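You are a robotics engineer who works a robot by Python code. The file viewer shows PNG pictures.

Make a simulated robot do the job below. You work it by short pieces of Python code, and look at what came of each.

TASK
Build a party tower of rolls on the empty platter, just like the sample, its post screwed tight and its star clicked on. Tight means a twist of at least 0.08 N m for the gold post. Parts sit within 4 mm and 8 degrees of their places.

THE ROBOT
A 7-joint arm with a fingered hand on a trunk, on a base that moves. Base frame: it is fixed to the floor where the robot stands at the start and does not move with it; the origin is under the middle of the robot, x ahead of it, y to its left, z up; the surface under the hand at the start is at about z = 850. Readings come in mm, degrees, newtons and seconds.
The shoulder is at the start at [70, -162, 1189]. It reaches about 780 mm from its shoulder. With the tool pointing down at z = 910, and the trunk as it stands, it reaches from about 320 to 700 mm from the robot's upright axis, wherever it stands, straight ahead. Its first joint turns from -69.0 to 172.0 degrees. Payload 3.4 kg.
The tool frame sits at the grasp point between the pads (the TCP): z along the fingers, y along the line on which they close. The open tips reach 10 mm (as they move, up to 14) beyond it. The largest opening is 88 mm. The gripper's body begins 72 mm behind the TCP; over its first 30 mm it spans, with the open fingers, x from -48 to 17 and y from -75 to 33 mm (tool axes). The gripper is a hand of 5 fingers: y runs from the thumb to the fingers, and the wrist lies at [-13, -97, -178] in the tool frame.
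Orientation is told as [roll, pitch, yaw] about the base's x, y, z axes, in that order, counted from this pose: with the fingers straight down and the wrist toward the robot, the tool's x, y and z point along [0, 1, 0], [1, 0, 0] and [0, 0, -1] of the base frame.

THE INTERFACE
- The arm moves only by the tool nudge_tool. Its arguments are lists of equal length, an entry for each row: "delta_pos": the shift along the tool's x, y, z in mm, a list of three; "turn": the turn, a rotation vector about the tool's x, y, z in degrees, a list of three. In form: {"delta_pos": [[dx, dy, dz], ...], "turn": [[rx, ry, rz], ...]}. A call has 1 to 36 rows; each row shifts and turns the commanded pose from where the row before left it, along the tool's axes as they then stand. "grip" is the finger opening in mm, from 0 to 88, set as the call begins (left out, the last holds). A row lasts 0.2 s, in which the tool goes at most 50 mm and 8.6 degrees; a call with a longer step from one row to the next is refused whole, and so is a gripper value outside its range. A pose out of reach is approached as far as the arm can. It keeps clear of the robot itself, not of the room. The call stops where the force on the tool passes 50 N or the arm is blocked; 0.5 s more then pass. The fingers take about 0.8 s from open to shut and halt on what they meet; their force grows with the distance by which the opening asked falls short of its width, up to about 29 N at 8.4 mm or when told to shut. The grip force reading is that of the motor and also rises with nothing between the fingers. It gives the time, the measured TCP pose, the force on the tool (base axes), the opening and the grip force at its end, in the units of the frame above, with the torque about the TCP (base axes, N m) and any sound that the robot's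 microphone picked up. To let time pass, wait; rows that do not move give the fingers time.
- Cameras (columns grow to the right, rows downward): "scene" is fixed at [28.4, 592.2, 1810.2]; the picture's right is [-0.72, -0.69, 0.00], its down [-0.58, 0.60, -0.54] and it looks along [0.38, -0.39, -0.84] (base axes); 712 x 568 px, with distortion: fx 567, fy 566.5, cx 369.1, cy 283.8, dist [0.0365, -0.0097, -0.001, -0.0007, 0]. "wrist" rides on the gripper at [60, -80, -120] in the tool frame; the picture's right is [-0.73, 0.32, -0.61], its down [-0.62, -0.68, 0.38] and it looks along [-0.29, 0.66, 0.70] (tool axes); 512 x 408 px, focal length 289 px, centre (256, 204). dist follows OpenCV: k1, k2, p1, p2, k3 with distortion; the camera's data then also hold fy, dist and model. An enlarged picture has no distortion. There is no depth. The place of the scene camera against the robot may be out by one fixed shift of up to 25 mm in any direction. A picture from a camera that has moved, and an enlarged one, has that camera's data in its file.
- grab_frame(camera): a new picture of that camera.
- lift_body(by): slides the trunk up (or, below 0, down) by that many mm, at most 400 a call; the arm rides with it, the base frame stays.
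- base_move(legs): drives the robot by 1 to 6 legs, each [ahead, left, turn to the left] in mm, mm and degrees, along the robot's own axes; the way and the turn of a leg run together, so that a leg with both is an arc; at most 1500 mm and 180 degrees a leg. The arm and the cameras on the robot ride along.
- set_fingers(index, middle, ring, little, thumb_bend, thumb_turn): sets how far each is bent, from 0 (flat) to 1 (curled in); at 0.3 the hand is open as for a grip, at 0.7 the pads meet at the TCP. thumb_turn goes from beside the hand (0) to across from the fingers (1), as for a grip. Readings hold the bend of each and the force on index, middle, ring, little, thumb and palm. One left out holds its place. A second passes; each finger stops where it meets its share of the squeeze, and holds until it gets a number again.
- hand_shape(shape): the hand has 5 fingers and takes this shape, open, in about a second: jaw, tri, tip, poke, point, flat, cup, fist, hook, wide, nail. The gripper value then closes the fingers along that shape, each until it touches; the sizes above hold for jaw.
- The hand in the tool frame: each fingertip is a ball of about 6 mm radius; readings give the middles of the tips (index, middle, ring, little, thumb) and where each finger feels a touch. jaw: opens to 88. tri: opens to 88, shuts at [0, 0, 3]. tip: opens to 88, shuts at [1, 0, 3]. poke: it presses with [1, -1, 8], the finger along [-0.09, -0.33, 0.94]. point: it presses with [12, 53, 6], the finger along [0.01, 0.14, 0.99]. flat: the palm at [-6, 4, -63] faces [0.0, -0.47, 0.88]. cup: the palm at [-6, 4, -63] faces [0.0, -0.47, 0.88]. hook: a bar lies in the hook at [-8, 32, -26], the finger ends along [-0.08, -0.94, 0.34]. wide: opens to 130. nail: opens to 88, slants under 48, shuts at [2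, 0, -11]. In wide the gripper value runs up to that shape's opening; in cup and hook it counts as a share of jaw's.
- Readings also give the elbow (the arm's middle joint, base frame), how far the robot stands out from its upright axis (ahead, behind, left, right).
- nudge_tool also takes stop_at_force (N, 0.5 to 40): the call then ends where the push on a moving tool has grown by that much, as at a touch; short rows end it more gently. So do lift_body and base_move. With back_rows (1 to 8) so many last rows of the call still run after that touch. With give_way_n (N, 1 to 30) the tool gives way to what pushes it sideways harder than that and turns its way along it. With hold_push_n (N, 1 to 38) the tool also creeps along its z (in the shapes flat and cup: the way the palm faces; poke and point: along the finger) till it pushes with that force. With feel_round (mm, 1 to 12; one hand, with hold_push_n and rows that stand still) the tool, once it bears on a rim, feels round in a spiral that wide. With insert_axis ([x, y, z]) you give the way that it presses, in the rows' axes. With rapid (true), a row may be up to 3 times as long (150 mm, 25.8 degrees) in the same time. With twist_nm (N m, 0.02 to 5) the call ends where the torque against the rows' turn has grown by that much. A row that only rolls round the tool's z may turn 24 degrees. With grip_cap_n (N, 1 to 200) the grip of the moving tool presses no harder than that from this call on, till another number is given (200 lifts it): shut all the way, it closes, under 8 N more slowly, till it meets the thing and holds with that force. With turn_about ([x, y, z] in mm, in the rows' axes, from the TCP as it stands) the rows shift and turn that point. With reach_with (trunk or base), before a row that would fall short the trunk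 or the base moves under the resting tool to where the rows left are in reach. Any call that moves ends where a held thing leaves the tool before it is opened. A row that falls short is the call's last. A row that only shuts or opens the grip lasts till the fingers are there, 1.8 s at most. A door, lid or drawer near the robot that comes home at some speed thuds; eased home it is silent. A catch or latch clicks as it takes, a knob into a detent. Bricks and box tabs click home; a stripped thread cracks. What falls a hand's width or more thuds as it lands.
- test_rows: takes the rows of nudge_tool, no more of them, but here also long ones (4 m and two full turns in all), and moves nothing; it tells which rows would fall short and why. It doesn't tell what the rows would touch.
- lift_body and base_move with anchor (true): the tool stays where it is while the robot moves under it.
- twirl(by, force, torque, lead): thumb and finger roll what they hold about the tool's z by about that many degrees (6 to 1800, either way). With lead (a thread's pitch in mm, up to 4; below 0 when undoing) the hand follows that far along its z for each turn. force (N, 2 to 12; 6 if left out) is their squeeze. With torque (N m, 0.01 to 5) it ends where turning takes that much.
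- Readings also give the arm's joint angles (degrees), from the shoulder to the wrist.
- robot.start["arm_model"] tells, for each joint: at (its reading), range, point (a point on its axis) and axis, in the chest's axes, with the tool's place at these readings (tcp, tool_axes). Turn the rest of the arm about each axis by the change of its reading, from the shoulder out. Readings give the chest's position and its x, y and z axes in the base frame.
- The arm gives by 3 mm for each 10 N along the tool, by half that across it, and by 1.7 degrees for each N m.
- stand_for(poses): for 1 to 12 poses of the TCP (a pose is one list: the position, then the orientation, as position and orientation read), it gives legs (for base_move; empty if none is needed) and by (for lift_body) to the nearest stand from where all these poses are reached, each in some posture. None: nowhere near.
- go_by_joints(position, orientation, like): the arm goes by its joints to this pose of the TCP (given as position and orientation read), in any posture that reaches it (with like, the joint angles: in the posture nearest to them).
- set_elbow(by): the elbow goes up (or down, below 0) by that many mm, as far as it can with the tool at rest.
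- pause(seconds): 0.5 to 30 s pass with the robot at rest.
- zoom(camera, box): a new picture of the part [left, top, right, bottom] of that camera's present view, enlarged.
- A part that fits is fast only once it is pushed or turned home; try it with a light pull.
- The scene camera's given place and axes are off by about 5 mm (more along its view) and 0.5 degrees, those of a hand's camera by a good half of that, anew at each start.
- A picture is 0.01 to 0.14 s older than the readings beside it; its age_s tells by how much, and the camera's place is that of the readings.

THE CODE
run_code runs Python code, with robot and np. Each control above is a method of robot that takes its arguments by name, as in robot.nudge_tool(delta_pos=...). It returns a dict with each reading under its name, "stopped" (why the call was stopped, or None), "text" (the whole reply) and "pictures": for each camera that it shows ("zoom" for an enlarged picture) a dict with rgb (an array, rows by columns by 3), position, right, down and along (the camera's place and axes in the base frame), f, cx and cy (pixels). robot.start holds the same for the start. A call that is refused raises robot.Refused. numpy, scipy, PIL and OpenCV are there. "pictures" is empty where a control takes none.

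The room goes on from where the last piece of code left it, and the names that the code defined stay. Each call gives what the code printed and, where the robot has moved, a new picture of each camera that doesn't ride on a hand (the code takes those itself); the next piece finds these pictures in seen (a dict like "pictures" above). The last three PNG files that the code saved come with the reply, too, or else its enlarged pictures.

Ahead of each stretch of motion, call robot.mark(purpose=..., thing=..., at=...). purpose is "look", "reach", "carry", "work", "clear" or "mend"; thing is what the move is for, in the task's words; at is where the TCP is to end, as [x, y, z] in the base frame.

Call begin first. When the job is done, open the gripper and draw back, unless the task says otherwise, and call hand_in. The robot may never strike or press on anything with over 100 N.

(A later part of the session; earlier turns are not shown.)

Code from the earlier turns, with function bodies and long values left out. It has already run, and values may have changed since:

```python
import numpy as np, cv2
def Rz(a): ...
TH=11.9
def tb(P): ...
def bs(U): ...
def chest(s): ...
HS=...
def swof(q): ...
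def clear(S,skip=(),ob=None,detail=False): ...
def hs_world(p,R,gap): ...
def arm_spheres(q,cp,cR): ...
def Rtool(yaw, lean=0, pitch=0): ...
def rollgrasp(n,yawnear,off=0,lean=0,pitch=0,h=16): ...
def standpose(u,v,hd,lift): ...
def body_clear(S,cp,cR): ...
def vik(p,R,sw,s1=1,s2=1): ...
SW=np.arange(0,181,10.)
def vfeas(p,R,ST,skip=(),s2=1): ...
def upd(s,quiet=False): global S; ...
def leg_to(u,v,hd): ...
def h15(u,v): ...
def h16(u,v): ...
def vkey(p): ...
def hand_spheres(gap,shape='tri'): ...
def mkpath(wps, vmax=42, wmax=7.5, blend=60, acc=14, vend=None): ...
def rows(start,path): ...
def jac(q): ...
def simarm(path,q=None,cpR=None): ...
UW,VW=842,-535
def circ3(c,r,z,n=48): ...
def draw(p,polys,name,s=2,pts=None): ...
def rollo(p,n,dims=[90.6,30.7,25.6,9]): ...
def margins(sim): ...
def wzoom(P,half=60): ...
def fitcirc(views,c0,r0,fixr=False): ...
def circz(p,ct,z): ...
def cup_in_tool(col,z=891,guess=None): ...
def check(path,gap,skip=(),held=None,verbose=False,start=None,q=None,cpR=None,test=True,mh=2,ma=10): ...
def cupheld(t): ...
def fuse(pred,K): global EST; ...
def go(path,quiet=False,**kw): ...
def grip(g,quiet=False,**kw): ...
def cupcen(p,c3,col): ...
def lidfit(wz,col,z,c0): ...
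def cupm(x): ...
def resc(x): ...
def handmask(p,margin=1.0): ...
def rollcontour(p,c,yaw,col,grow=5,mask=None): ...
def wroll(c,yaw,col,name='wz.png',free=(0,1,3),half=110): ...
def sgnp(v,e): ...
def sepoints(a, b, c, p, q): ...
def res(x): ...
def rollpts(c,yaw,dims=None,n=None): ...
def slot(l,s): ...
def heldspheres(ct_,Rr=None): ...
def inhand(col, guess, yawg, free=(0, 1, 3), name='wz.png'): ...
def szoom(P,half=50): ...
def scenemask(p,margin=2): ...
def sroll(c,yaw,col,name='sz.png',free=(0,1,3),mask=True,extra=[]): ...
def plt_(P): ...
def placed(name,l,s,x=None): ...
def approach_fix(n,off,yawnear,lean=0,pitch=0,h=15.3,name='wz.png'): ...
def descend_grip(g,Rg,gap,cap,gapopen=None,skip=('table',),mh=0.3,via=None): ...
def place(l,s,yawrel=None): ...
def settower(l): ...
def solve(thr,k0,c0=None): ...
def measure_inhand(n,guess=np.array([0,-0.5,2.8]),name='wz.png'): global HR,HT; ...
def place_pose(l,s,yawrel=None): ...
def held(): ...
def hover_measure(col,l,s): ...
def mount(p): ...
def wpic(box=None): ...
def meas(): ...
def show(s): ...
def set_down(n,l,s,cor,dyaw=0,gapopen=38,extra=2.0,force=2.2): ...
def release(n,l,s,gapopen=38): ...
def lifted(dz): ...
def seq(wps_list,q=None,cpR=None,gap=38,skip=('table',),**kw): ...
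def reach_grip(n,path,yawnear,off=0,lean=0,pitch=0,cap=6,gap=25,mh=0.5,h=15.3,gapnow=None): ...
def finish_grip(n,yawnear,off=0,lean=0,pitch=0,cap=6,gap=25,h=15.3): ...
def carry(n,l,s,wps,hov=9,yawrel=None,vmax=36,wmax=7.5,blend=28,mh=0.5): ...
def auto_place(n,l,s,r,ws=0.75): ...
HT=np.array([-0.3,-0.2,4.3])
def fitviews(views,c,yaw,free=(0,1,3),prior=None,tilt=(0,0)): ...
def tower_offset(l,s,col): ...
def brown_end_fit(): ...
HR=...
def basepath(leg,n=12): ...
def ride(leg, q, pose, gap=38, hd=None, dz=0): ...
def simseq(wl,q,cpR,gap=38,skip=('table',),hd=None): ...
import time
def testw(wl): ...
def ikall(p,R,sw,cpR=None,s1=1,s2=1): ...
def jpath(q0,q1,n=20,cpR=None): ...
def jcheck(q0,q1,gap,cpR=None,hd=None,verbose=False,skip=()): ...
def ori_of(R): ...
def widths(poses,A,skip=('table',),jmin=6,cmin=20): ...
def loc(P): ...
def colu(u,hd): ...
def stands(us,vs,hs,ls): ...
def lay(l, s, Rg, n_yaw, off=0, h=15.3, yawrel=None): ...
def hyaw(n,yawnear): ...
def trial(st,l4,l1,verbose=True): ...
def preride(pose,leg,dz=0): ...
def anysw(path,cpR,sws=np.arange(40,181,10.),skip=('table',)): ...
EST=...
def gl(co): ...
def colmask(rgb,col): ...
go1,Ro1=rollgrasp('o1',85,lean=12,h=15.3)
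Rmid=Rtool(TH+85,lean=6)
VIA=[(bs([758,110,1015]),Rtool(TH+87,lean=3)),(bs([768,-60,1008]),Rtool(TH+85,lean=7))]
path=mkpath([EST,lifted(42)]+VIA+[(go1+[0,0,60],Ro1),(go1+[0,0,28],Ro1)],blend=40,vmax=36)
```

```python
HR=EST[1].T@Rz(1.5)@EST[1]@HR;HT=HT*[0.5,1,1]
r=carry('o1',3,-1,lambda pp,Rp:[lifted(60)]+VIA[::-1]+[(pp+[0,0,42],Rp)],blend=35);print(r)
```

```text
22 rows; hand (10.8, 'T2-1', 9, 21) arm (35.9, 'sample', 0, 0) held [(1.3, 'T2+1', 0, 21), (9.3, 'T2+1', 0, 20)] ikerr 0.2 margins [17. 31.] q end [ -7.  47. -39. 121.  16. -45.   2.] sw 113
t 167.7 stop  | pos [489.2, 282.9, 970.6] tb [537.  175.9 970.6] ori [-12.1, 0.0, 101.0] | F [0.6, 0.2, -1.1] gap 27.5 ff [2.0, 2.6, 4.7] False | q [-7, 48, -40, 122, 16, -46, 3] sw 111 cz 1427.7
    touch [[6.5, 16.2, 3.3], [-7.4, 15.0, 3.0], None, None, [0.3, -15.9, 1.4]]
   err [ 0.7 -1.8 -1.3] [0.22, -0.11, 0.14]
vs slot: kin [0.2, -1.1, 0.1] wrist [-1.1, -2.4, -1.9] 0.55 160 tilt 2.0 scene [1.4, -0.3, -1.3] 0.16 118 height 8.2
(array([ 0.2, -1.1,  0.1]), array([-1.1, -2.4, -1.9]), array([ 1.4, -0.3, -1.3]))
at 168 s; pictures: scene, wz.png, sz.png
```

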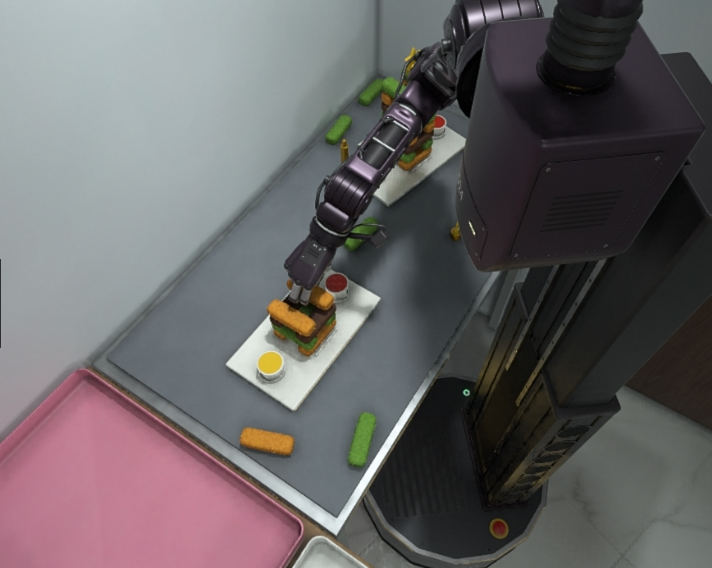

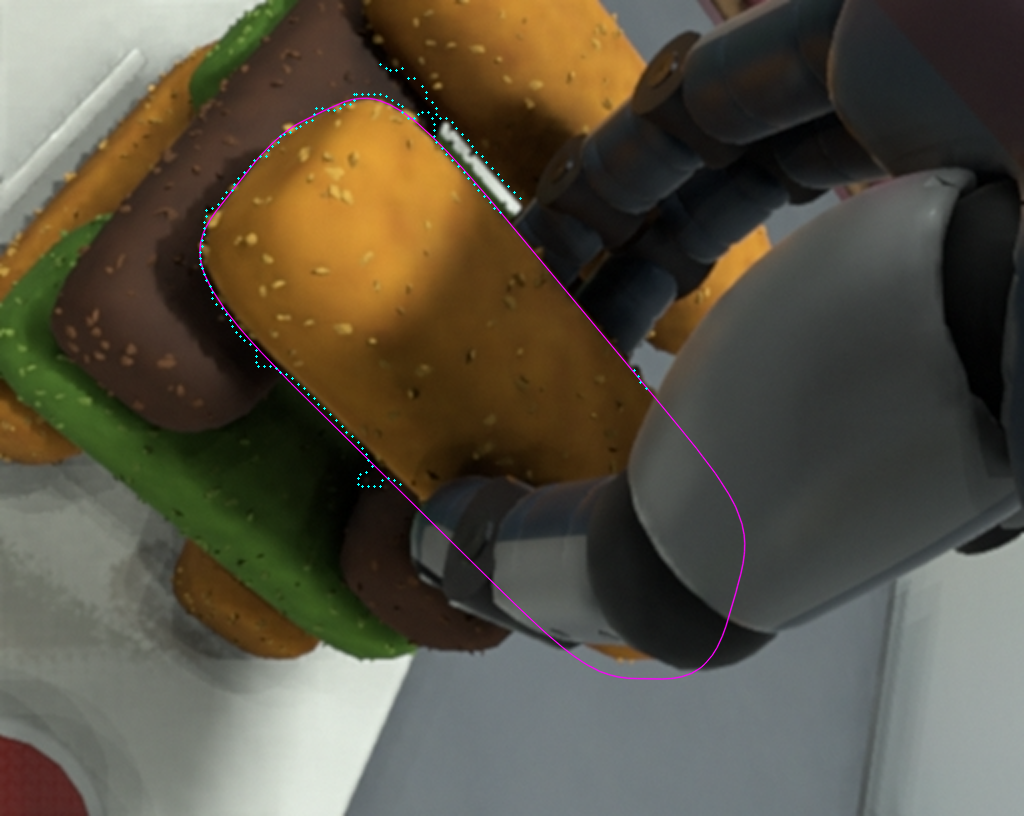

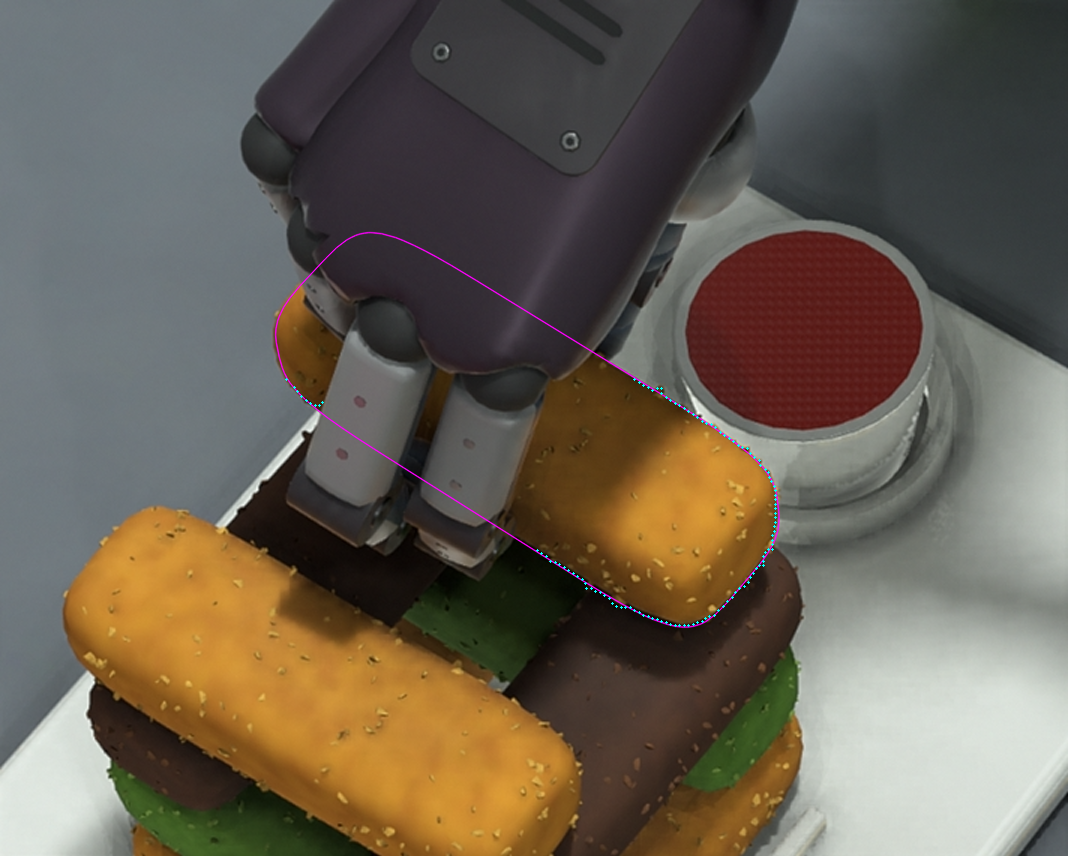

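```python
r=(r[0],np.array([-0.3,-1.2,-1.9]),r[2]);print(auto_place('o1',3,-1,r))
```

```text
down: stopped height -0.5 [0.8, -0.1, 0.8] [2.1, 2.9, 0.0, 0.0, 4.8, 0.1]
released: vs slot [-0.4 -0.2] 0.0 e 0.18 129 gap 38.0 [0.0, 0.0, 0.1, 0.1, 0.0, 0.0]
True
at 170 s; pictures: scene, sz.png
```

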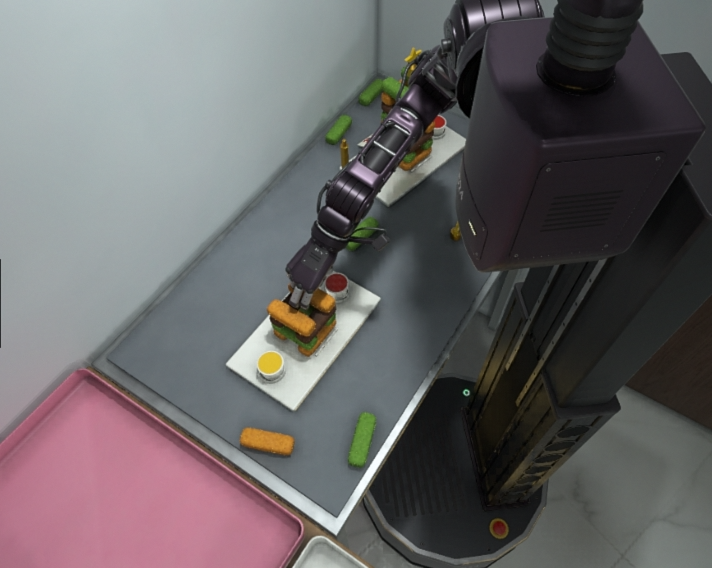

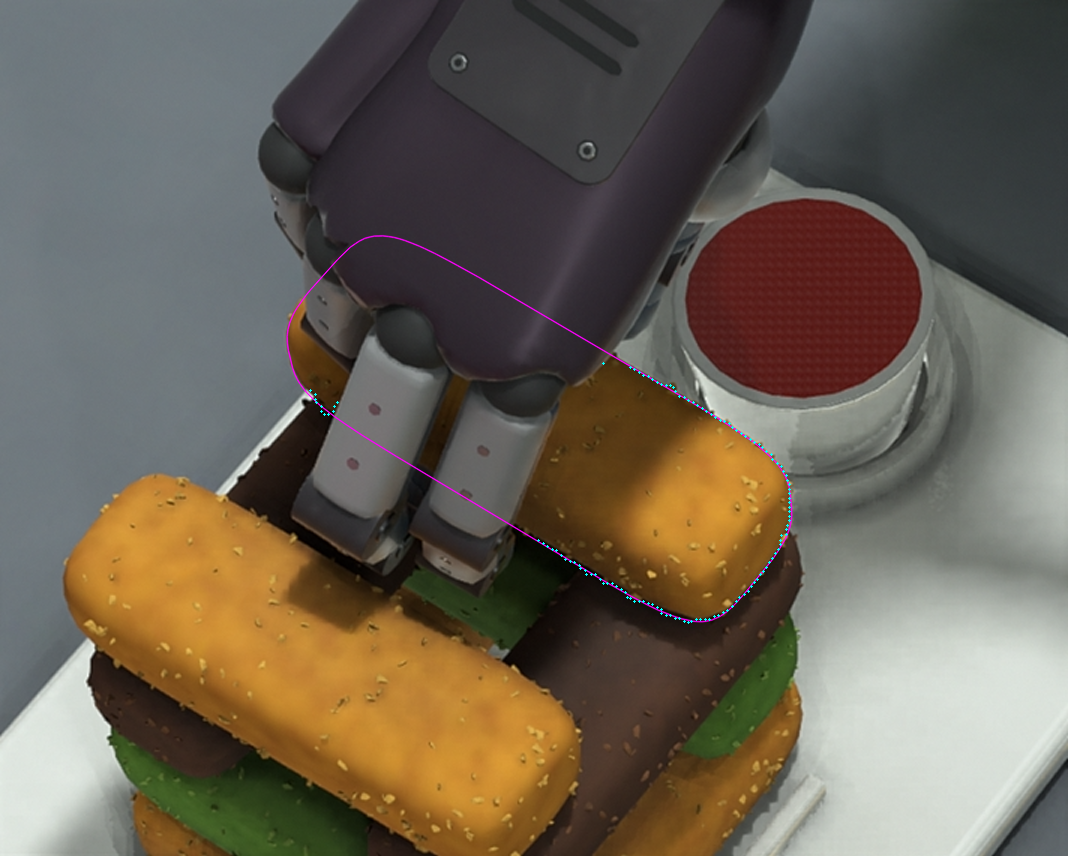

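```python
for pt in (5,8,10,14):
    for ln in (0,-8,8):
        gg,Rgg=rollgrasp('g1',0,lean=ln,pitch=pt,h=15.3);print(pt,ln,clear(hs_world(gg,Rgg,38),('table','g1'),detail=True))
AS=stands(range(80,281,20),range(-240,81,20),range(-30,91,15),[160,200,237,262])
gg,Rgg=rollgrasp('g1',0,pitch=9,h=15.3)
Wd=widths([(gg,Rgg),(gg+[0,0,60],Rgg),(gg+[0,0,130],Rgg),(gg+[0,0,200],Rgg)],AS)
scr=Wd[:,:3].min(1)*10+Wd.mean(1)
for i in np.argsort(-scr)[:25]: print(AS[i],Wd[i])
```

```text
5 0 [(5.1, 'farwall', 12), (28.2, 'sample', 8), (31.7, 'rightwall', 0), (82.8, 'sign', 27)]
5 -8 [(5.0, 'farwall', 17), (7.0, 'rightwall', 0), (38.2, 'sample', 8), (84.5, 'sign', 26)]
5 8 [(5.0, 'farwall', 12), (24.1, 'sample', 8), (53.4, 'rightwall', 24), (78.2, 'sign', 28)]
8 0 [(7.2, 'farwall', 12), (22.4, 'sample', 8), (31.7, 'rightwall', 0), (80.7, 'sign', 28)]
8 -8 [(7.0, 'farwall', 17), (7.0, 'rightwall', 0), (33.3, 'sample', 8), (84.0, 'sign', 26)]
8 8 [(7.0, 'farwall', 12), (18.4, 'sample', 8), (53.4, 'rightwall', 24), (75.3, 'sign', 28)]
10 0 [(8.6, 'farwall', 12), (18.8, 'sample', 8), (31.7, 'rightwall', 0), (78.9, 'sign', 28)]
10 -8 [(7.0, 'rightwall', 0), (8.3, 'farwall', 17), (30.3, 'sample', 8), (83.4, 'sign', 27)]
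10 8 [(8.3, 'farwall', 12), (14.7, 'sample', 8), (53.4, 'rightwall', 24), (73.4, 'sign', 28)]
14 0 [(11.1, 'farwall', 16), (12.3, 'sample', 8), (31.7, 'rightwall', 0), (75.4, 'sign', 28)]
14 -8 [(7.0, 'rightwall', 0), (10.7, 'farwall', 16), (25.3, 'sample', 8), (80.0, 'sred', 8)]
14 8 [(7.8, 'sample', 8), (10.9, 'farwall', 11), (53.4, 'rightwall', 24), (69.7, 'sign', 28)]
[180. -80.  30. 200.] [13 15 13  7]
[ 160. -120.   45.  200.] [13 17 11  8]
[140. -80.  30. 160.] [11 13 14  8]
[ 120. -120.   45.  160.] [11 15 13  7]
[ 140. -120.   45.  160.] [13 14 11  7]
[160. -80.  30. 160.] [12 13 11  8]
[180. -60.  30. 160.] [11 13 11  9]
[220. -40.  15. 200.] [11 13 13  7]
[220. -40.  30. 160.] [11 12 12  8]
[220. -60.  30. 200.] [12 11 11  9]
[200. -40.  15. 160.] [11 12 13  6]
[260. -20.  15. 200.] [11 11 12  8]
[260. -40.  15. 237.] [11 11 12  7]
[ 120. -140.   45.  160.] [14 15 10  6]
[200. -60.  15. 200.] [13 14 10  6]
[ 180. -100.   45.  200.] [10 15 11  7]
[220. -80.  30. 237.] [12 13 10  7]
[260. -20. -15. 160.] [10 13 12  6]
[220. -20.  15. 160.] [10 11 12  8]
[180. -60.  15. 160.] [12 13 10  5]
[ 160. -100.   45.  160.] [12 13 10  5]
[200. -40.  30. 160.] [10 12 10  8]
[260. -20.   0. 200.] [10 12 12  6]
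[240. -20.   0. 160.] [10 11 11  6]
[260. -20.  15. 160.] [11 10 10  6]
at 170 s; pictures: none, as the robot has not moved
```

```python
gg,Rgg=rollgrasp('g1',0,pitch=8,h=15.3)
def T(u,v,z,yaw,lean=0,pitch=0): return (bs([u,v,z]),Rtool(TH+yaw,lean,pitch))
def simq(w,q,cpR,gap=38,skip=('table',),hd=None,ends=0):
    p=mkpath(w,blend=40,vmax=38);sim=simarm(p,q,cpR);cp,cR=cpR
    err=max(e for _,e in sim);M=margins(sim).min(0)
    ar=min(clear(arm_spheres(qq,cp,cR),[k for k in skip if k=='post']) for qq,_ in sim)
    ha=min(clear(hs_world(pp,RR,gap),skip) for pp,RR in p)
    bd=min(body_clear(np.vstack([arm_spheres(qq,cp,cR)[:5],hs_world(pp,RR,gap)[:9]]),cp,cR) for (qq,_),(pp,RR) in zip(sim,p))
    qe=sim[-1][0]
    return qe,dict(n=len(p),err=round(err,1),M=M.round().tolist(),arm=ar[:2],hand=ha[:2],body=round(bd),q=qe.round().astype(int).tolist(),sw=round(swof(qe)))
qn=np.array(S['joint angles']);cpn=chest(S)
for stn in [(220,-80,30),(200,-110,40),(240,-60,20),(260,-40,15),(220,-110,30),(180,-130,45)]:
    leg=leg_to(*stn);tgt=T(772,-435,1090,0,0,12);pre=preride(tgt,leg)
    if tb(pre[0])[0]>780:
        d_=tb(pre[0])[0]-780;pre=(pre[0]-bs([d_,0,0]),pre[1])
    q1,d1=simq([EST,lifted(45),T(740,60,1075,60,0,6),pre],qn,cpn,skip=('table','T3-1','T3+1','T2-1','T2+1'))
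    rr=ride(leg,q1,pre)
    q2,d2=simq([rr[2],(gg+[0,0,130]-bs([14,0,0]),Rgg),(gg+[0,0,30],Rgg),(gg,Rgg)],q1,rr[3],skip=('table','g1'))
    print(stn,'pre',tb(pre[0]),'after',tb(rr[2][0]),'ride',rr[0],rr[1],'\n   ',d1,'\n   ',d2)
```

```text
(220, -80, 30) pre [ 780.  -181.3 1090. ] after [ 746.  -430.7 1090. ] ride (2.0, 'rightwall', 33) 107 
    {'n': 17, 'err': np.float64(0.3), 'M': [15.0, 32.0], 'arm': (85.4, 'post'), 'hand': (26.2, 'farwall'), 'body': 167, 'q': [41, 106, -100, 101, -38, -23, 150], 'sw': 35} 
    {'n': 9, 'err': np.float64(0.3), 'M': [0.0, 39.0], 'arm': (3.5, 'rightwall'), 'hand': (7.2, 'farwall'), 'body': 225, 'q': [5, 42, 12, 24, -72, 22, 106], 'sw': 120}
(200, -110, 40) pre [ 772.4 -252.2 1090. ] after [ 772. -435. 1090.] ride (11.2, 'rightwall', 33) 111 
    {'n': 19, 'err': np.float64(0.3), 'M': [15.0, 32.0], 'arm': (85.4, 'post'), 'hand': (34.8, 'farwall'), 'body': 167, 'q': [50, 108, -112, 96, -40, -22, 157], 'sw': 32} 
    {'n': 8, 'err': np.float64(0.1), 'M': [2.0, 2.0], 'arm': (13.3, 'rightwall'), 'hand': (7.2, 'farwall'), 'body': 211, 'q': [-3, 42, 24, 23, -71, 21, 106], 'sw': 119}
(240, -60, 20) pre [ 780.   -98.2 1090. ] after [ 724.9 -418.3 1090. ] ride (-8.5, 'rightwall', 33) 105 
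    {'n': 16, 'err': np.float64(0.3), 'M': [15.0, 32.0], 'arm': (85.4, 'post'), 'hand': (25.9, 'farwall'), 'body': 167, 'q': [22, 102, -78, 107, -31, -25, 138], 'sw': 39} 
    {'n': 9, 'err': np.float64(0.3), 'M': [23.0, 39.0], 'arm': (-8.0, 'rightwall'), 'hand': (7.2, 'farwall'), 'body': 235, 'q': [13, 42, -11, 25, -61, 19, 105], 'sw': 109}
(260, -40, 15) pre [ 780.   -69.4 1090. ] after [ 723.8 -413.  1090. ] ride (-4.4, 'rightwall', 33) 102 
    {'n': 15, 'err': np.float64(0.3), 'M': [15.0, 32.0], 'arm': (85.4, 'post'), 'hand': (26.0, 'farwall'), 'body': 167, 'q': [18, 100, -72, 108, -30, -24, 134], 'sw': 41} 
    {'n': 9, 'err': np.float64(0.2), 'M': [23.0, 39.0], 'arm': (-4.2, 'rightwall'), 'hand': (7.2, 'farwall'), 'body': 236, 'q': [18, 45, -32, 25, -36, 18, 95], 'sw': 93}
(220, -110, 30) pre [ 780.  -151.7 1090. ] after [ 750.9 -431.5 1090. ] ride (-19.0, 'rightwall', 33) 110 
    {'n': 17, 'err': np.float64(0.3), 'M': [15.0, 32.0], 'arm': (85.4, 'post'), 'hand': (26.2, 'farwall'), 'body': 167, 'q': [27, 104, -87, 105, -30, -28, 145], 'sw': 34} 
    {'n': 9, 'err': np.float64(3.3), 'M': [1.0, 39.0], 'arm': (-18.1, 'rightwall'), 'hand': (7.2, 'farwall'), 'body': 220, 'q': [-3, 45, -2, 39, -80, 11, 133], 'sw': 102}
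(180, -130, 45) pre [ 763.3 -282.6 1090. ] after [ 772. -435. 1090.] ride (12.7, 'rightwall', 33) 109 
    {'n': 19, 'err': np.float64(0.3), 'M': [13.0, 31.0], 'arm': (85.3, 'post'), 'hand': (31.5, 'sstar'), 'body': 167, 'q': [53, 110, -116, 94, -39, -22, 159], 'sw': 31} 
    {'n': 8, 'err': np.float64(13.9), 'M': [1.0, 8.0], 'arm': (15.1, 'rightwall'), 'hand': (7.2, 'farwall'), 'body': 214, 'q': [0, 43, 34, 15, -72, 23, 98], 'sw': 129}
at 170 s; pictures: none, as the robot has not moved
```

```python
def fmap(poses,stn,skip=('table','g1'),s2=1):
    for p,R in poses:
        j,cl,bd=vfeas(p,R,np.array([stn]),skip,s2);cp,cR=standpose(*stn)
        q,ok,E,W=vik(((p-cp)@cR)[None],(cR.T@R)[None],np.array([90.]))
        print('  ',tb(p).round(),'J4',round(q[0,3]),' '.join(('  J' if j[0,k]<3 else '  B' if bd[0,k]<0 else '%3d'%min(99,cl[0,k])) for k in range(len(SW))))
print(' '*32,' '.join('%3d'%s_ for s_ in SW))
ps_=[(gg,Rgg),(gg+[0,0,50],Rgg),T(785,-438,1000,0,0,10),T(775,-435,1090,0,0,15),T(775,-300,1090,0,0,15),T(765,-435,1190,0,0,30)]
for stn in [(220,-80,30,237),(260,-40,15,237),(180,-80,30,200),(160,-120,45,200),(220,-20,15,160),(260,-20,0,200)]:
    print(stn);fmap(ps_,stn)
```

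```text
0  10  20  30  40  50  60  70  80  90 100 110 120 130 140 150 160 170 180
(220, -80, 30, 237)
   [ 797. -440.  876.] J4 26  19  23  26  28  31  32  32   J   J  31  29  27  25  23  20  18  15  12   8
   [ 797. -440.  926.] J4 53   J  32  32  32  32  32  32  32  32  32  32  32  32  32  32  32  28  19   8
   [ 785. -438. 1000.] J4 77   J   J   J   J  20  13  10  10  15  23  34  34  34  34  34  34  34  28  18
   [ 775. -435. 1090.] J4 96   J   J   J   J   J   J   J   J   J  -1  10  26  37  37  37  37  37  37  37
   [ 775. -300. 1090.] J4 115   J   J   J   J   J   J   J   3   2   8  20  35  33  28  23  20  17  15  14
   [ 765. -435. 1190.] J4 110   J   J   J   J   J   J   J   J   J   J   0  15  34  37  37  37  37  37   J
(260, -40, 15, 237)
   [ 797. -440.  876.] J4 28  19  22  25  28  30  32  32   J   J  31  29  27  24  21  19  16  13   9   5
   [ 797. -440.  926.] J4 54   J   J  32  32  32  32  32  32  32  32  32  32  32  32  32  32  25  15   4
   [ 785. -438. 1000.] J4 78   J   J   J   J  23  16  14  15  20  28  34  34  34  34  34  34  34  25  15
   [ 775. -435. 1090.] J4 96   J   J   J   J   J   J   J  -7  -3   4  17  33  37  37  37  37  37  37  35
   [ 775. -300. 1090.] J4 116   J   J   J   J   J   J  12   6   6  13  25  35  33  28  23  20  17  15  14
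   [ 765. -435. 1190.] J4 110   J   J   J   J   J   J   J   J   J  -3   8  23  37  37  37  37  37  37   J
(180, -80, 30, 200)
   [ 797. -440.  876.] J4 27  19  23  27  31  32  32   J   J  32  30  29  27  25  23  20  17  15  12  10
   [ 797. -440.  926.] J4 52   J  32  32  32  32  32  32  32  32  32  32  32  32  32  32  32  23  15  10
   [ 785. -438. 1000.] J4 75   J   J   J   J  30  21  16  14  16  22  31  34  34  34  34  34  34  34  24
   [ 775. -435. 1090.] J4 92  37  37   J   J   J   J   J   J   J  -3   5  18  35  37  37  37  37  37  37
   [ 775. -300. 1090.] J4 111   J   J   J   J   J   J   J   J   8  10  19  34  30  24  19  15  12  11   J
   [ 765. -435. 1190.] J4 106  37   J   J   J   J   J   J   J   J   J  -9   3  19  37  37  37  37  37   J
(160, -120, 45, 200)
   [ 797. -440.  876.] J4 29  20  25  29  32  32  32   J   J  32  32  30  28  26  23  20  17  14  10   7
   [ 797. -440.  926.] J4 52  32  32  32  32  32  32  32  32  32  32  32  32  32  32  32  32  23  15   9
   [ 785. -438. 1000.] J4 75  34   J   J   J   J   J   J  13  15  21  30  34  34  34  34  34  34  34  24
   [ 775. -435. 1090.] J4 92   J   J   J   J   J   J   J   J   J   J   4  18  35  37  37  37  37  37  37
   [ 775. -300. 1090.] J4 111   J   J  35   J   J   J   J   J   J   9  18  33  30  24  19  15  12  10   J
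   [ 765. -435. 1190.] J4 106   J   J   J   J   J   J   J   J   J   J   J   3  19  37  37  37  37  37   J
(220, -20, 15, 160)
   [ 797. -440.  876.] J4 42   J   J  32  32  32  32   J  32  32  32  32  29  23  15   8   0  -7 -14 -20
   [ 797. -440.  926.] J4 58   J   J   J  32  32  32  32  32  32  32  32  32  32  32  27  15   4  -5 -13
   [ 785. -438. 1000.] J4 77   J   J   J   J   J  34  30  28  29  34  34  34  34  34  34  34  31  18   9
   [ 775. -435. 1090.] J4 92  37   J   J   J   J   J   J   J   J  15  22  34  37  37  37  37  37   J   J
   [ 775. -300. 1090.] J4 114   J   J   J   J   J   J   J   J  21  24  32  32  25  19  13   9   J   J   J
   [ 765. -435. 1190.] J4 104  37  37   J   J   J   J   J   J   J   J  11  21  34  37  37  37  37   J   J
(260, -20, 0, 200)
   [ 797. -440.  876.] J4 32   J   J  31  32  32  32   J   J  32  32  32  29  26  23  20  15  10   6   3
   [ 797. -440.  926.] J4 54   J   J   J  32  32  32  32  32  32  32  32  32  32  32  32  30  20  12   6
   [ 785. -438. 1000.] J4 76   J   J   J   J   J  20  15  14  16  22  32  34  34  34  34  34  34  32  22
   [ 775. -435. 1090.] J4 93   J   J   J   J   J   J  -4  -7  -7  -1   7  21  37  37  37  37  37  37   J
   [ 775. -300. 1090.] J4 112   J   J   J   J   J   J  19  10   7  11  20  35  30  24  19  15  12  10   J
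   [ 765. -435. 1190.] J4 107   J   J   J   J   J   J   J   J -17 -13  -5   7  23  37  37  37  37  37   J
at 170 s; pictures: none, as the robot has not moved
```

```python
AS=stands(range(-140,121,20),range(-60,171,20),range(0,91,10),[237,262])
for pt in (0,6):
    g6_,Rg6=rollgrasp('g6',18,pitch=pt,h=15.3);p5,R5=lay(4,1,Rg6,hyaw('g6',18))
    Wd=widths([(g6_,Rg6),(g6_+[0,0,70],Rg6),(p5,R5),(p5+[0,0,40],R5),((g6_+p5)/2+[0,0,90],R5)],AS)
    scr=Wd.min(1)*10+Wd.mean(1)
    for i in np.argsort(-scr)[:12]: print(pt,AS[i],Wd[i])
    m_=AS[:,3]==237
    for i in np.argsort(-(scr*m_))[:8]: print('   ',pt,AS[i],Wd[i])
```

```text
0 [-140.  120.   80.  262.] [17 16 18 16 15]
0 [-140.  160.   70.  262.] [17 16 17 15 14]
0 [-140.  160.   30.  262.] [14 14 15 15 14]
0 [-140.   60.   90.  262.] [17 16 19 15 13]
0 [-140.  140.   80.  262.] [17 16 18 14 13]
0 [-120.  140.   80.  262.] [16 16 17 13 13]
0 [-140.   40.   90.  262.] [17 16 18 17 12]
0 [-140.  100.   80.  262.] [17 16 17 16 12]
0 [-140.   80.   90.  262.] [17 17 19 13 12]
0 [-140.  160.   80.  262.] [17 17 18 13 12]
0 [-120.  160.   80.  262.] [17 15 18 12 12]
0 [-140.  140.   70.  262.] [16 15 16 15 12]
    0 [-140.  140.   30.  237.] [13 14 15 15  8]
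    0 [-140.  120.   30.  237.] [13 14 15 15  8]
    0 [-140.  160.   30.  237.] [14 14 15 14  8]
    0 [-120.  160.   20.  237.] [13 13 15 14  8]
    0 [-120.  140.   20.  237.] [13 13 14 14  8]
    0 [-100.  160.   10.  237.] [12 13 14 14  8]
    0 [-140.  160.   70.  237.] [16 15 16 14  7]
    0 [-140.   60.   40.  237.] [14 14 15 15  7]
6 [-140.   20.   90.  262.] [16 16 18 17 15]
6 [-140.    0.   90.  262.] [17 16 18 16 15]
6 [-140.   40.   90.  262.] [16 16 18 17 15]
6 [-140.  120.   80.  262.] [16 16 18 16 15]
6 [-120.  100.   80.  262.] [16 16 17 16 15]
6 [-140.   80.   80.  262.] [16 16 17 16 15]
6 [-140.  100.   80.  262.] [16 16 17 16 15]
6 [-140.  160.   70.  262.] [16 16 17 15 15]
6 [-140.   60.   80.  262.] [16 15 17 16 15]
6 [-120.  160.   70.  262.] [16 15 16 15 15]
6 [-140.  140.   80.  262.] [16 17 18 14 15]
6 [-140.   60.   90.  262.] [16 16 18 15 14]
    6 [-140.  160.   70.  237.] [16 15 16 14 14]
    6 [-140.  160.   20.  237.] [13 13 15 14 14]
    6 [-140.  120.   80.  237.] [16 16 17 12 13]
    6 [-140.  140.   80.  237.] [16 15 17 12 13]
    6 [-120.  140.   80.  237.] [14 14 17 12 12]
    6 [-80. 160.   0. 237.] [12 12 13 14 14]
    6 [-140.   80.   90.  237.] [16 16 18 11 12]
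    6 [-140.  160.   80.  237.] [16 14 17 12 11]
at 170 s; pictures: none, as the robot has not moved
```

```python
def moveframe(pose,cpR,s0,s1):
    # carry a pose and chest frame from stand s0 to s1 (table u,v,heading)
    b0=bs([s0[0],s0[1],0]);b1=bs([s1[0],s1[1],0]);D=Rz(s1[2]-s0[2])
    return (b1+D@(pose[0]-b0),D@pose[1]),(b1+D@(cpR[0]-b0),D@cpR[1])
def here():
    x,y,h=S['robot x, y, heading'];return (*tb(np.array([x,y,0]))[:2],h-TH)
def short(d): return (d['n'],float(d['err']),d['M'],d['arm'],d['body'],d['q'],d['sw'])
s0=here();upl=lifted(45);qu=simarm(mkpath([EST,upl],vmax=20))[-1][0]
g6_,Rg6=rollgrasp('g6',18,pitch=4,h=15.3);p5,R5=lay(4,1,Rg6,hyaw('g6',18))
t0=time.time();res=[]
for u in (-100,-60,-20):
  for v in (20,80,140):
    for hd in (10,25,40,55,70):
        s1=(u,v,hd);pose,cpR=moveframe(upl,cpn,s0,s1)
        q1,d1=simq([pose,(g6_+[0,0,70],Rg6),(g6_,Rg6)],qu,cpR,skip=('table','g6'))
        if d1['err']>1: continue
        q2,d2=simq([(g6_,Rg6),(g6_+[0,0,135],Rg6),(p5+[0,0,35],R5),(p5,R5)],q1,cpR,skip=('table','g6'))
        if d2['err']>1: continue
        res.append((s1,d1,d2,q2,cpR));print(s1,short(d1),short(d2))
print(time.time()-t0)
```

```text
(-100, 20, 40) (14, 0.1, [16.0, 20.0], (172.6, 'table'), 119, [21, -7, -24, 50, -36, -48, 66], 176) (14, 0.3, [6.0, 18.0], (164.7, 'T3-1'), 119, [39, 10, -6, 47, -19, -55, 50], 167)
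(-100, 20, 55) (16, 0.2, [14.0, 25.0], (168.3, 'table'), 116, [12, 3, -14, 66, -31, -54, 65], 171) (14, 0.2, [2.0, 27.0], (159.5, 'T3-1'), 137, [24, 23, 6, 63, -12, -62, 49], 159)
(-100, 20, 70) (18, 0.3, [12.0, 25.0], (166.5, 'table'), 104, [2, 11, -3, 77, -27, -57, 67], 161) (14, 0.2, [1.0, 34.0], (157.9, 'T3-1'), 112, [9, 29, 25, 72, -7, -63, 47], 154)
(-100, 80, 25) (12, 0.3, [12.0, 21.0], (173.5, 'table'), 112, [17, -11, -30, 53, -36, -45, 58], 180) (14, 0.2, [9.0, 14.0], (167.9, 'T3-1'), 113, [43, 1, -13, 39, -19, -50, 46], 169)
(-100, 80, 40) (14, 0.2, [16.0, 23.0], (169.3, 'table'), 108, [10, -1, -21, 68, -31, -51, 58], 175) (14, 0.2, [4.0, 23.0], (160.8, 'T3-1'), 123, [30, 15, -2, 61, -13, -59, 44], 163)
(-100, 80, 55) (16, 0.3, [14.0, 25.0], (167.2, 'table'), 97, [2, 8, -11, 79, -28, -54, 61], 167) (14, 0.3, [1.0, 31.0], (158.2, 'T3-1'), 100, [15, 27, 10, 72, -6, -62, 46], 152)
(-100, 80, 70) (18, 0.3, [13.0, 24.0], (167.0, 'table'), 79, [-9, 13, 1, 87, -24, -56, 66], 155) (14, 0.3, [0.0, 29.0], (159.3, 'T3-1'), 79, [-4, 35, 26, 78, 2, -62, 51], 139)
(-100, 140, 10) (12, 0.3, [10.0, 21.0], (175.1, 'table'), 107, [14, -13, -37, 55, -32, -42, 48], -178) (14, 0.2, [11.0, 12.0], (175.9, 'T3-1'), 110, [53, -9, -19, 20, -18, -38, 45], 169)
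(-100, 140, 25) (12, 0.2, [16.0, 23.0], (171.1, 'table'), 105, [9, -3, -28, 69, -29, -47, 50], 177) (14, 0.2, [7.0, 22.0], (163.8, 'T3-1'), 113, [35, 8, -10, 54, -12, -54, 39], 165)
(-100, 140, 40) (14, 0.3, [15.0, 24.0], (168.8, 'table'), 91, [2, 5, -19, 80, -27, -51, 54], 170) (14, 0.3, [4.0, 29.0], (159.4, 'T3-1'), 92, [22, 21, 0, 69, -6, -60, 40], 157)
(-100, 140, 55) (16, 0.3, [15.0, 24.0], (168.2, 'table'), 74, [-8, 11, -7, 88, -24, -53, 59], 160) (14, 0.3, [2.0, 28.0], (158.9, 'T3-1'), 74, [5, 32, 14, 78, 2, -61, 45], 144)
(-100, 140, 70) (18, 0.3, [15.0, 24.0], (169.5, 'table'), 59, [-19, 14, 5, 94, -22, -53, 65], 146) (14, 0.2, [4.0, 22.0], (162.1, 'T3-1'), 60, [-16, 37, 31, 82, 9, -58, 51], 128)
(-60, 20, 25) (13, 0.3, [3.0, 18.0], (175.7, 'rightwall'), 96, [24, -20, -34, 36, -46, -45, 73], -177) (14, 0.3, [3.0, 10.0], (166.2, 'T3-1'), 97, [42, -6, -14, 40, -27, -54, 53], 175)
(-60, 20, 40) (14, 0.3, [14.0, 17.0], (169.9, 'table'), 102, [16, -9, -25, 57, -40, -52, 67], -179) (14, 0.2, [4.0, 15.0], (158.5, 'T3-1'), 116, [30, 7, -4, 62, -21, -63, 49], 170)
(-60, 20, 55) (16, 0.3, [12.0, 23.0], (166.3, 'table'), 95, [8, 0, -15, 71, -35, -57, 67], 176) (14, 0.2, [0.0, 23.0], (154.8, 'T3-1'), 113, [18, 18, 9, 75, -16, -67, 48], 163)
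(-60, 20, 70) (18, 0.2, [10.0, 23.0], (164.5, 'table'), 81, [-1, 7, -4, 81, -31, -60, 69], 168) (14, 0.2, [0.0, 25.0], (153.7, 'T3-1'), 81, [5, 22, 30, 83, -12, -68, 45], 160)
(-60, 80, 10) (13, 0.3, [1.0, 19.0], (176.2, 'table'), 88, [16, -22, -41, 43, -44, -42, 62], -173) (14, 0.3, [2.0, 13.0], (170.7, 'T3-1'), 93, [46, -14, -19, 31, -26, -47, 49], 175)
(-60, 80, 25) (12, 0.3, [12.0, 19.0], (171.0, 'table'), 91, [11, -11, -32, 60, -39, -49, 59], -175) (14, 0.2, [7.0, 12.0], (160.8, 'T3-1'), 114, [33, 0, -11, 59, -21, -59, 44], 172)
(-60, 80, 40) (14, 0.3, [15.0, 21.0], (167.6, 'table'), 84, [5, -3, -23, 73, -36, -53, 60], -180) (14, 0.3, [2.0, 21.0], (156.0, 'T3-1'), 95, [22, 13, -1, 74, -15, -65, 44], 165)
(-60, 80, 55) (16, 0.3, [12.0, 23.0], (165.7, 'table'), 70, [-2, 4, -13, 83, -33, -57, 63], 173) (14, 0.2, [1.0, 26.0], (154.0, 'T3-1'), 71, [9, 20, 16, 84, -10, -67, 43], 160)
(-60, 80, 70) (18, 0.3, [12.0, 22.0], (165.5, 'table'), 51, [-11, 9, -1, 91, -29, -58, 68], 163) (14, 0.3, [0.0, 25.0], (154.7, 'T3-1'), 50, [-6, 25, 33, 89, -4, -67, 46], 149)
(-60, 140, 10) (12, 0.3, [11.0, 20.0], (172.7, 'table'), 82, [7, -12, -38, 63, -35, -45, 49], -173) (14, 0.3, [10.0, 12.0], (164.5, 'T3-1'), 97, [36, -7, -18, 51, -18, -53, 38], 173)
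(-60, 140, 25) (12, 0.3, [15.0, 22.0], (169.5, 'table'), 76, [3, -4, -30, 75, -33, -49, 52], -177) (14, 0.3, [5.0, 20.0], (158.3, 'T3-1'), 81, [26, 7, -9, 69, -14, -61, 38], 168)
(-60, 140, 40) (14, 0.3, [15.0, 23.0], (167.6, 'table'), 61, [-3, 3, -20, 85, -32, -53, 56], 177) (14, 0.3, [2.0, 26.0], (155.3, 'T3-1'), 61, [15, 19, 2, 81, -8, -65, 41], 159)
(-60, 140, 55) (16, 0.3, [15.0, 22.0], (167.1, 'table'), 44, [-12, 8, -9, 92, -30, -54, 61], 168) (14, 0.2, [1.0, 23.0], (155.5, 'T3-1'), 44, [-1, 28, 17, 89, -2, -66, 46], 146)
(-60, 140, 70) (18, 0.3, [15.0, 22.0], (168.4, 'table'), 31, [-21, 10, 3, 97, -28, -54, 67], 155) (14, 0.2, [2.0, 17.0], (159.1, 'T3-1'), 32, [-21, 32, 33, 92, 5, -63, 53], 130)
(-20, 20, 25) (12, 0.3, [2.0, 17.0], (173.1, 'table'), 83, [16, -21, -36, 44, -48, -49, 72], -171) (14, 0.2, [3.0, 8.0], (159.8, 'T3-1'), 96, [32, -8, -13, 58, -29, -61, 50], 179)
(-20, 20, 40) (14, 0.2, [12.0, 15.0], (168.0, 'table'), 82, [11, -11, -27, 61, -44, -55, 69], -173) (14, 0.3, [2.0, 12.0], (154.2, 'T3-1'), 113, [23, 5, -4, 74, -24, -68, 48], 173)
(-20, 20, 55) (16, 0.3, [10.0, 20.0], (164.8, 'table'), 74, [5, -3, -17, 74, -40, -59, 69], -178) (14, 0.3, [0.0, 18.0], (151.5, 'T3-1'), 91, [13, 11, 13, 85, -20, -70, 46], 170)
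(-20, 20, 70) (18, 0.3, [8.0, 22.0], (163.1, 'table'), 58, [-3, 3, -7, 84, -36, -62, 71], 175) (14, 0.3, [0.0, 20.0], (150.7, 'T3-1'), 59, [2, 15, 31, 92, -16, -71, 43], 166)
(-20, 80, 10) (13, 0.3, [2.0, 18.0], (173.4, 'table'), 66, [9, -21, -43, 51, -47, -45, 61], -167) (14, 0.3, [3.0, 11.0], (162.5, 'T3-1'), 84, [33, -14, -19, 53, -28, -57, 44], -179)
(-20, 80, 25) (12, 0.3, [11.0, 18.0], (169.4, 'table'), 67, [5, -12, -34, 66, -43, -51, 61], -169) (14, 0.3, [6.0, 11.0], (156.1, 'T3-1'), 84, [25, -1, -11, 71, -23, -64, 42], 176)
(-20, 80, 40) (14, 0.3, [14.0, 20.0], (166.4, 'table'), 60, [1, -5, -25, 77, -41, -55, 62], -173) (14, 0.3, [1.0, 18.0], (152.4, 'T3-1'), 68, [16, 10, 0, 84, -18, -69, 44], 168)
(-20, 80, 55) (16, 0.3, [11.0, 22.0], (164.6, 'table'), 43, [-6, 1, -15, 86, -38, -58, 66], -179) (14, 0.3, [0.0, 22.0], (151.0, 'T3-1'), 44, [4, 15, 16, 93, -14, -70, 43], 163)
(-20, 80, 70) (18, 0.3, [10.0, 21.0], (164.4, 'table'), 24, [-14, 5, -3, 93, -35, -60, 70], 172) (14, 0.3, [0.0, 21.0], (151.8, 'T3-1'), 10, [-9, 18, 34, 98, -8, -70, 45], 153)
(-20, 140, 10) (12, 0.3, [11.0, 19.0], (171.3, 'table'), 56, [1, -12, -40, 69, -39, -47, 50], -167) (14, 0.3, [9.0, 11.0], (159.0, 'T3-1'), 61, [27, -7, -18, 66, -21, -60, 36], 177)
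(-20, 140, 25) (12, 0.3, [15.0, 20.0], (168.5, 'table'), 47, [-3, -5, -31, 79, -38, -51, 54], -170) (14, 0.3, [4.0, 18.0], (154.4, 'T3-1'), 49, [19, 5, -8, 81, -16, -65, 38], 171)
(-20, 140, 40) (14, 0.3, [15.0, 21.0], (166.9, 'table'), 30, [-8, 0, -22, 88, -37, -54, 58], -175) (14, 0.3, [1.0, 24.0], (152.1, 'T3-1'), 29, [8, 15, 4, 91, -11, -69, 41], 161)
(-20, 140, 55) (16, 0.3, [14.0, 21.0], (166.5, 'table'), 13, [-15, 4, -11, 95, -36, -56, 64], 177) (14, 0.3, [0.0, 19.0], (152.7, 'T3-1'), 13, [-6, 22, 19, 98, -5, -69, 46], 149)
(-20, 140, 70) (18, 0.3, [14.0, 21.0], (167.7, 'table'), 3, [-24, 6, 0, 100, -34, -56, 69], 166) (14, 0.3, [1.0, 14.0], (156.7, 'T3-1'), 4, [-24, 26, 33, 101, 2, -66, 54], 132)
7.315885066986084
at 170 s; pictures: none, as the robot has not moved
```

```python
def legs_between(s0,s1):
    th=np.radians(s1[2]-s0[2]);d=Rz(-s0[2])[:2,:2]@(np.array(s1[:2],float)-s0[:2])
    if abs(th)>1e-3: d=Rz(-np.degrees(th)/2)[:2,:2]@d/(2*np.sin(th/2)/th)
    return [float(d[0]),float(d[1]),float(np.degrees(th))]
def ride2(route,q,pose,cpR,gap=38,hd=None,n=14,verbose=False):
    w=[];wb=[];s0=route[0]
    for sa,sb in zip(route[:-1],route[1:]):
        lg=legs_between(sa,sb)
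        for f in np.linspace(0,1,n+1)[1:]:
            th=np.radians(lg[2])*f;d=np.array(lg[:2])*f
            if abs(th)>1e-4: d=Rz(np.degrees(th)/2)[:2,:2]@d*(2*np.sin(th/2)/th)
            s=(*(np.array(sa[:2])+Rz(sa[2])[:2,:2]@d),sa[2]+np.degrees(th));ps,cR_=moveframe(pose,cpR,s0,s)
            Sx=np.vstack([hs_world(*ps,gap),arm_spheres(q,*cR_)])
            if hd is not None: H=hd.copy();H[:,:3]=ps[0]+H[:,:3]@ps[1].T;Sx=np.vstack([Sx,H])
            w.append(clear(Sx));wb.append(min(min(s[1]-VW,467-s[1],np.hypot(s[0]-306,s[1]+499)-20,np.hypot(s[0]-306,s[1]-440)-20)-261,286-colu(s[0],s[2])))
            if verbose: print(np.round(s),tb(ps[0]),clear(Sx,detail=True)[:3])
    return min(w),round(min(wb)),ps,cR_
for B1 in [(-90,90,22),(-70,110,15)]:
    pose,cpR=moveframe(upl,cpn,s0,B1)
    q1,d1=simq([pose,(g6_+[0,0,70],Rg6),(g6_,Rg6)],qu,cpR,skip=('table','g6'))
    q2,d2=simq([(g6_,Rg6),(g6_+[0,0,135],Rg6),(p5+[0,0,35],R5),(p5,R5)],q1,cpR,skip=('table','g6'));print(B1,short(d1),short(d2))
    for C in [(240,-40,15),(250,-20,5),(220,-70,25),(260,-10,15)]:
        tgt=T(785,-438,990,0,0,9);pre,_=moveframe(tgt,cpR,C,B1)
        q3,d3=simq([(p5,R5),(p5+[0,0,40],R5),T(490,0,1020,0,0,9),pre],q2,cpR,skip=('table',))
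        mid=(C[0]-270,C[1]+5,C[2])
        w,wb,ps,cC=ride2([B1,mid,C],q3,pre,cpR)
        q4,d4=simq([ps,(gg+[0,0,40],Rgg),(gg,Rgg)],q3,cC,skip=('table','g1'))
        print('  ',C,tb(pre[0]).round(),short(d3),d3['hand'],'ride',w,wb,'\n        ',short(d4))
```

```text
(-90, 90, 22) (12, 0.3, [11.0, 19.0], (173.1, 'table'), 108, [15, -12, -32, 55, -36, -45, 57], -178) (14, 0.2, [9.0, 13.0], (166.7, 'T3-1'), 112, [42, -1, -14, 43, -19, -51, 45], 170)
   (240, -40, 15) [ 499. -239.  990.] (16, 0.2, [15.0, 23.0], (174.3, 'T3-1'), 146, [-7, 53, 3, 70, 61, -28, -6], 107) (22.6, 'T3+1') ride (11.7, 'sample', 12) 60 
         (6, 6.8, [6.0, 53.0], (9.4, 'sstar'), 226, [23, 37, 7, 16, 97, -25, -80], 137)
   (250, -20, 5) [ 544. -153.  990.] (14, 0.1, [15.0, 23.0], (174.2, 'T3-1'), 146, [10, 47, -7, 65, 61, -33, -16], 118) (22.6, 'T3+1') ride (-13.5, 'sample', 17) 74 
         (6, 15.0, [10.0, 53.0], (8.7, 'sstar'), 214, [33, 31, 2, 12, 91, -25, -83], 147)
   (220, -70, 25) [ 455. -307.  990.] (18, 0.2, [15.0, 23.0], (174.2, 'T3-1'), 146, [-22, 54, 14, 73, 57, -24, 4], 100) (22.6, 'T3+1') ride (17.1, 'sample', 8) 56 
         (6, 1.7, [11.0, 56.0], (14.3, 'sstar'), 233, [17, 40, 14, 13, 105, -25, -84], 134)
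   (260, -10, 15) [ 483. -271.  990.] (17, 0.2, [15.0, 23.0], (174.2, 'T3-1'), 146, [-12, 56, 3, 68, 74, -24, -15], 99) (22.6, 'T3+1') ride (17.1, 'sample', 8) 40 
         (6, 10.2, [14.0, 52.0], (1.9, 'sstar'), 231, [20, 39, 10, 16, 100, -28, -84], 135)
(-70, 110, 15) (12, 0.3, [10.0, 20.0], (173.0, 'table'), 92, [11, -13, -36, 58, -37, -45, 54], -175) (14, 0.3, [10.0, 11.0], (165.5, 'T3-1'), 111, [39, -5, -16, 47, -20, -53, 42], 173)
   (240, -40, 15) [ 475. -288.  990.] (17, 0.3, [15.0, 21.0], (173.3, 'T3-1'), 134, [-7, 52, 4, 70, 60, -29, -7], 109) (22.8, 'T3+1') ride (17.1, 'sample', 8) 60 
         (6, 6.6, [6.0, 53.0], (9.5, 'sstar'), 226, [24, 37, 7, 15, 97, -26, -82], 139)
   (250, -20, 5) [ 529. -209.  990.] (15, 0.2, [15.0, 21.0], (173.2, 'T3-1'), 134, [10, 47, -6, 65, 60, -34, -17], 120) (20.9, 'sample') ride (-4.9, 'sample', 17) 74 
         (6, 15.0, [10.0, 53.0], (8.7, 'sstar'), 214, [33, 31, 3, 12, 90, -25, -83], 148)
   (220, -70, 25) [ 423. -351.  990.] (19, 0.2, [15.0, 21.0], (157.8, 'rightwall'), 134, [-22, 53, 15, 73, 57, -25, 2], 102) (22.8, 'T3+1') ride (17.1, 'sample', 8) 56 
         (6, 1.7, [11.0, 56.0], (14.2, 'sstar'), 231, [17, 40, 15, 13, 104, -25, -84], 135)
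   (260, -10, 15) [ 455. -318.  990.] (18, 0.2, [15.0, 21.0], (167.2, 'rightwall'), 134, [-12, 55, 5, 68, 73, -25, -16], 101) (22.8, 'T3+1') ride (17.1, 'sample', 8) 40 
         (6, 10.2, [14.0, 52.0], (1.8, 'sstar'), 231, [20, 39, 11, 16, 99, -28, -84], 136)
at 170 s; pictures: none, as the robot has not moved
```

```python
B1=(-80,100,18)
pose,cpR=moveframe(upl,cpn,s0,B1)
q1,d1=simq([pose,(g6_+[0,0,70],Rg6),(g6_,Rg6)],qu,cpR,skip=('table','g6'))
q2,d2=simq([(g6_,Rg6),(g6_+[0,0,135],Rg6),(p5+[0,0,35],R5),(p5,R5)],q1,cpR,skip=('table','g6'));print(B1,short(d1),short(d2))
def tryC(C,q2,cpR,B1,start,zr=995,dz=70,pt=7,verbose=False):
    gg,Rgg=rollgrasp('g1',0,pitch=pt,h=15.3)
    tgt=T(783,-441,zr,0,0,pt);pre,_=moveframe(tgt,cpR,C,B1)
    q3,d3=simq([start,(start[0]+[0,0,40],start[1]),T(480,0,1020,0,0,pt),pre],q2,cpR,skip=('table',))
    if d3['err']>1: return None
    mid=(C[0]-250,C[1],C[2])
    w,wb,ps,cC=ride2([B1,mid,C],q3,pre,cpR,n=8,verbose=verbose)
    ps=(ps[0]-[0,0,dz],ps[1]);cC=(cC[0]-[0,0,dz],cC[1])
    q4,d4=simq([ps,(gg+[0,0,28],Rgg),(gg,Rgg)],q3,cC,skip=('table','g1'))
    if d4['err']>1: return None
    return min(w[0],d4['arm'][0]),C,tb(pre[0]).round().tolist(),d3['M'],d3['hand'],d3['sw'],w,wb,short(d4)
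res=[]
for u in (160,190,220,250):
  for v in (-130,-100,-70,-40):
    for hd in (10,20,30,40):
        if colu(u,hd)>256: continue
        x_=tryC((u,v,hd),q2,cpR,B1,(p5,R5))
        if x_: res.append(x_)
for x_ in sorted(res,key=lambda x:-min(x[8][3][0],x[6][0]+8))[:14]: print(x_)
```

```text
(-80, 100, 18) (12, 0.3, [10.0, 20.0], (173.2, 'table'), 100, [14, -13, -35, 56, -37, -45, 55], -176) (14, 0.2, [9.0, 12.0], (166.4, 'T3-1'), 111, [41, -4, -15, 44, -20, -52, 44], 172)
(20.8, (160, -130, 30), [465.0, -334.0, 995.0], [14.0, 22.0], (23.0, 'T3+1'), 117, (20.8, 'farwall', 12), 103, (4, 0.3, [47.0, 53.0], (33.7, 'rightwall'), 229, [2, 46, 9, 50, 56, -27, -10], 120))
(20.8, (160, -130, 40), [381.0, -422.0, 995.0], [14.0, 22.0], (22.8, 'T3+1'), 105, (20.8, 'farwall', 12), 79, (4, 0.3, [40.0, 50.0], (35.1, 'rightwall'), 220, [-15, 49, 19, 50, 68, -22, -12], 107))
(20.8, (160, -100, 30), [458.0, -363.0, 995.0], [14.0, 22.0], (22.9, 'T3+1'), 114, (20.8, 'farwall', 12), 103, (4, 0.1, [39.0, 52.0], (37.4, 'sample'), 239, [5, 47, 10, 41, 70, -26, -27], 120))
(20.8, (160, -100, 40), [370.0, -450.0, 995.0], [14.0, 22.0], (22.7, 'T3+1'), 100, (20.8, 'farwall', 12), 79, (4, 0.2, [38.0, 49.0], (34.1, 'sample'), 229, [-11, 50, 22, 40, 83, -24, -34], 111))
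(20.8, (190, -100, 30), [429.0, -357.0, 995.0], [14.0, 22.0], (22.9, 'T3+1'), 109, (20.8, 'farwall', 12), 73, (4, 0.3, [48.0, 50.0], (38.1, 'rightwall'), 225, [-8, 48, 12, 54, 63, -24, -13], 111))
(20.8, (190, -100, 40), [342.0, -438.0, 995.0], [14.0, 22.0], (22.7, 'T3+1'), 96, (20.8, 'farwall', 12), 49, (4, 0.2, [29.0, 51.0], (38.7, 'rightwall'), 219, [-25, 50, 21, 53, 79, -19, -18], 98))
(20.8, (190, -70, 30), [423.0, -386.0, 995.0], [14.0, 22.0], (22.8, 'T3+1'), 105, (20.8, 'farwall', 12), 73, (4, 0.1, [43.0, 53.0], (34.8, 'sample'), 234, [-5, 49, 13, 45, 78, -25, -31], 113))
(20.8, (220, -70, 20), [470.0, -290.0, 995.0], [14.0, 22.0], (22.9, 'T3+1'), 114, (20.8, 'farwall', 12), 68, (4, 0.2, [48.0, 54.0], (40.4, 'rightwall'), 231, [1, 46, 5, 56, 62, -27, -17], 117))
(20.8, (220, -70, 30), [394.0, -380.0, 995.0], [14.0, 22.0], (22.8, 'T3+1'), 100, (20.8, 'farwall', 12), 43, (4, 0.2, [38.0, 54.0], (39.8, 'rightwall'), 225, [-17, 50, 14, 56, 74, -22, -19], 103))
(20.8, (220, -40, 20), [469.0, -320.0, 995.0], [14.0, 22.0], (22.8, 'T3+1'), 111, (20.8, 'farwall', 12), 68, (4, 0.1, [45.0, 52.0], (31.0, 'sample'), 241, [4, 47, 6, 47, 74, -28, -33], 118))
(20.8, (220, -40, 30), [387.0, -409.0, 995.0], [14.0, 22.0], (22.7, 'T3+1'), 97, (20.8, 'farwall', 12), 43, (4, 0.2, [38.0, 51.0], (29.6, 'sample'), 229, [-13, 50, 18, 47, 87, -25, -39], 108))
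(20.8, (250, -70, 20), [440.0, -289.0, 995.0], [14.0, 22.0], (23.0, 'T3+1'), 109, (20.8, 'farwall', 12), 38, (4, 0.2, [49.0, 49.0], (37.9, 'rightwall'), 221, [-9, 47, 7, 65, 58, -26, -9], 110))
(20.8, (250, -40, 20), [439.0, -319.0, 995.0], [14.0, 22.0], (22.8, 'T3+1'), 105, (20.8, 'farwall', 12), 38, (4, 0.3, [49.0, 52.0], (38.7, 'sample'), 230, [-7, 49, 7, 57, 72, -25, -23], 109))
(20.5, (220, -100, 20), [471.0, -260.0, 995.0], [14.0, 22.0], (23.1, 'T3+1'), 118, (20.5, 'sample', 12), 68, (4, 0.2, [45.0, 58.0], (30.5, 'rightwall'), 221, [-1, 44, 5, 62, 50, -29, -5], 119))
at 170 s; pictures: none, as the robot has not moved
```

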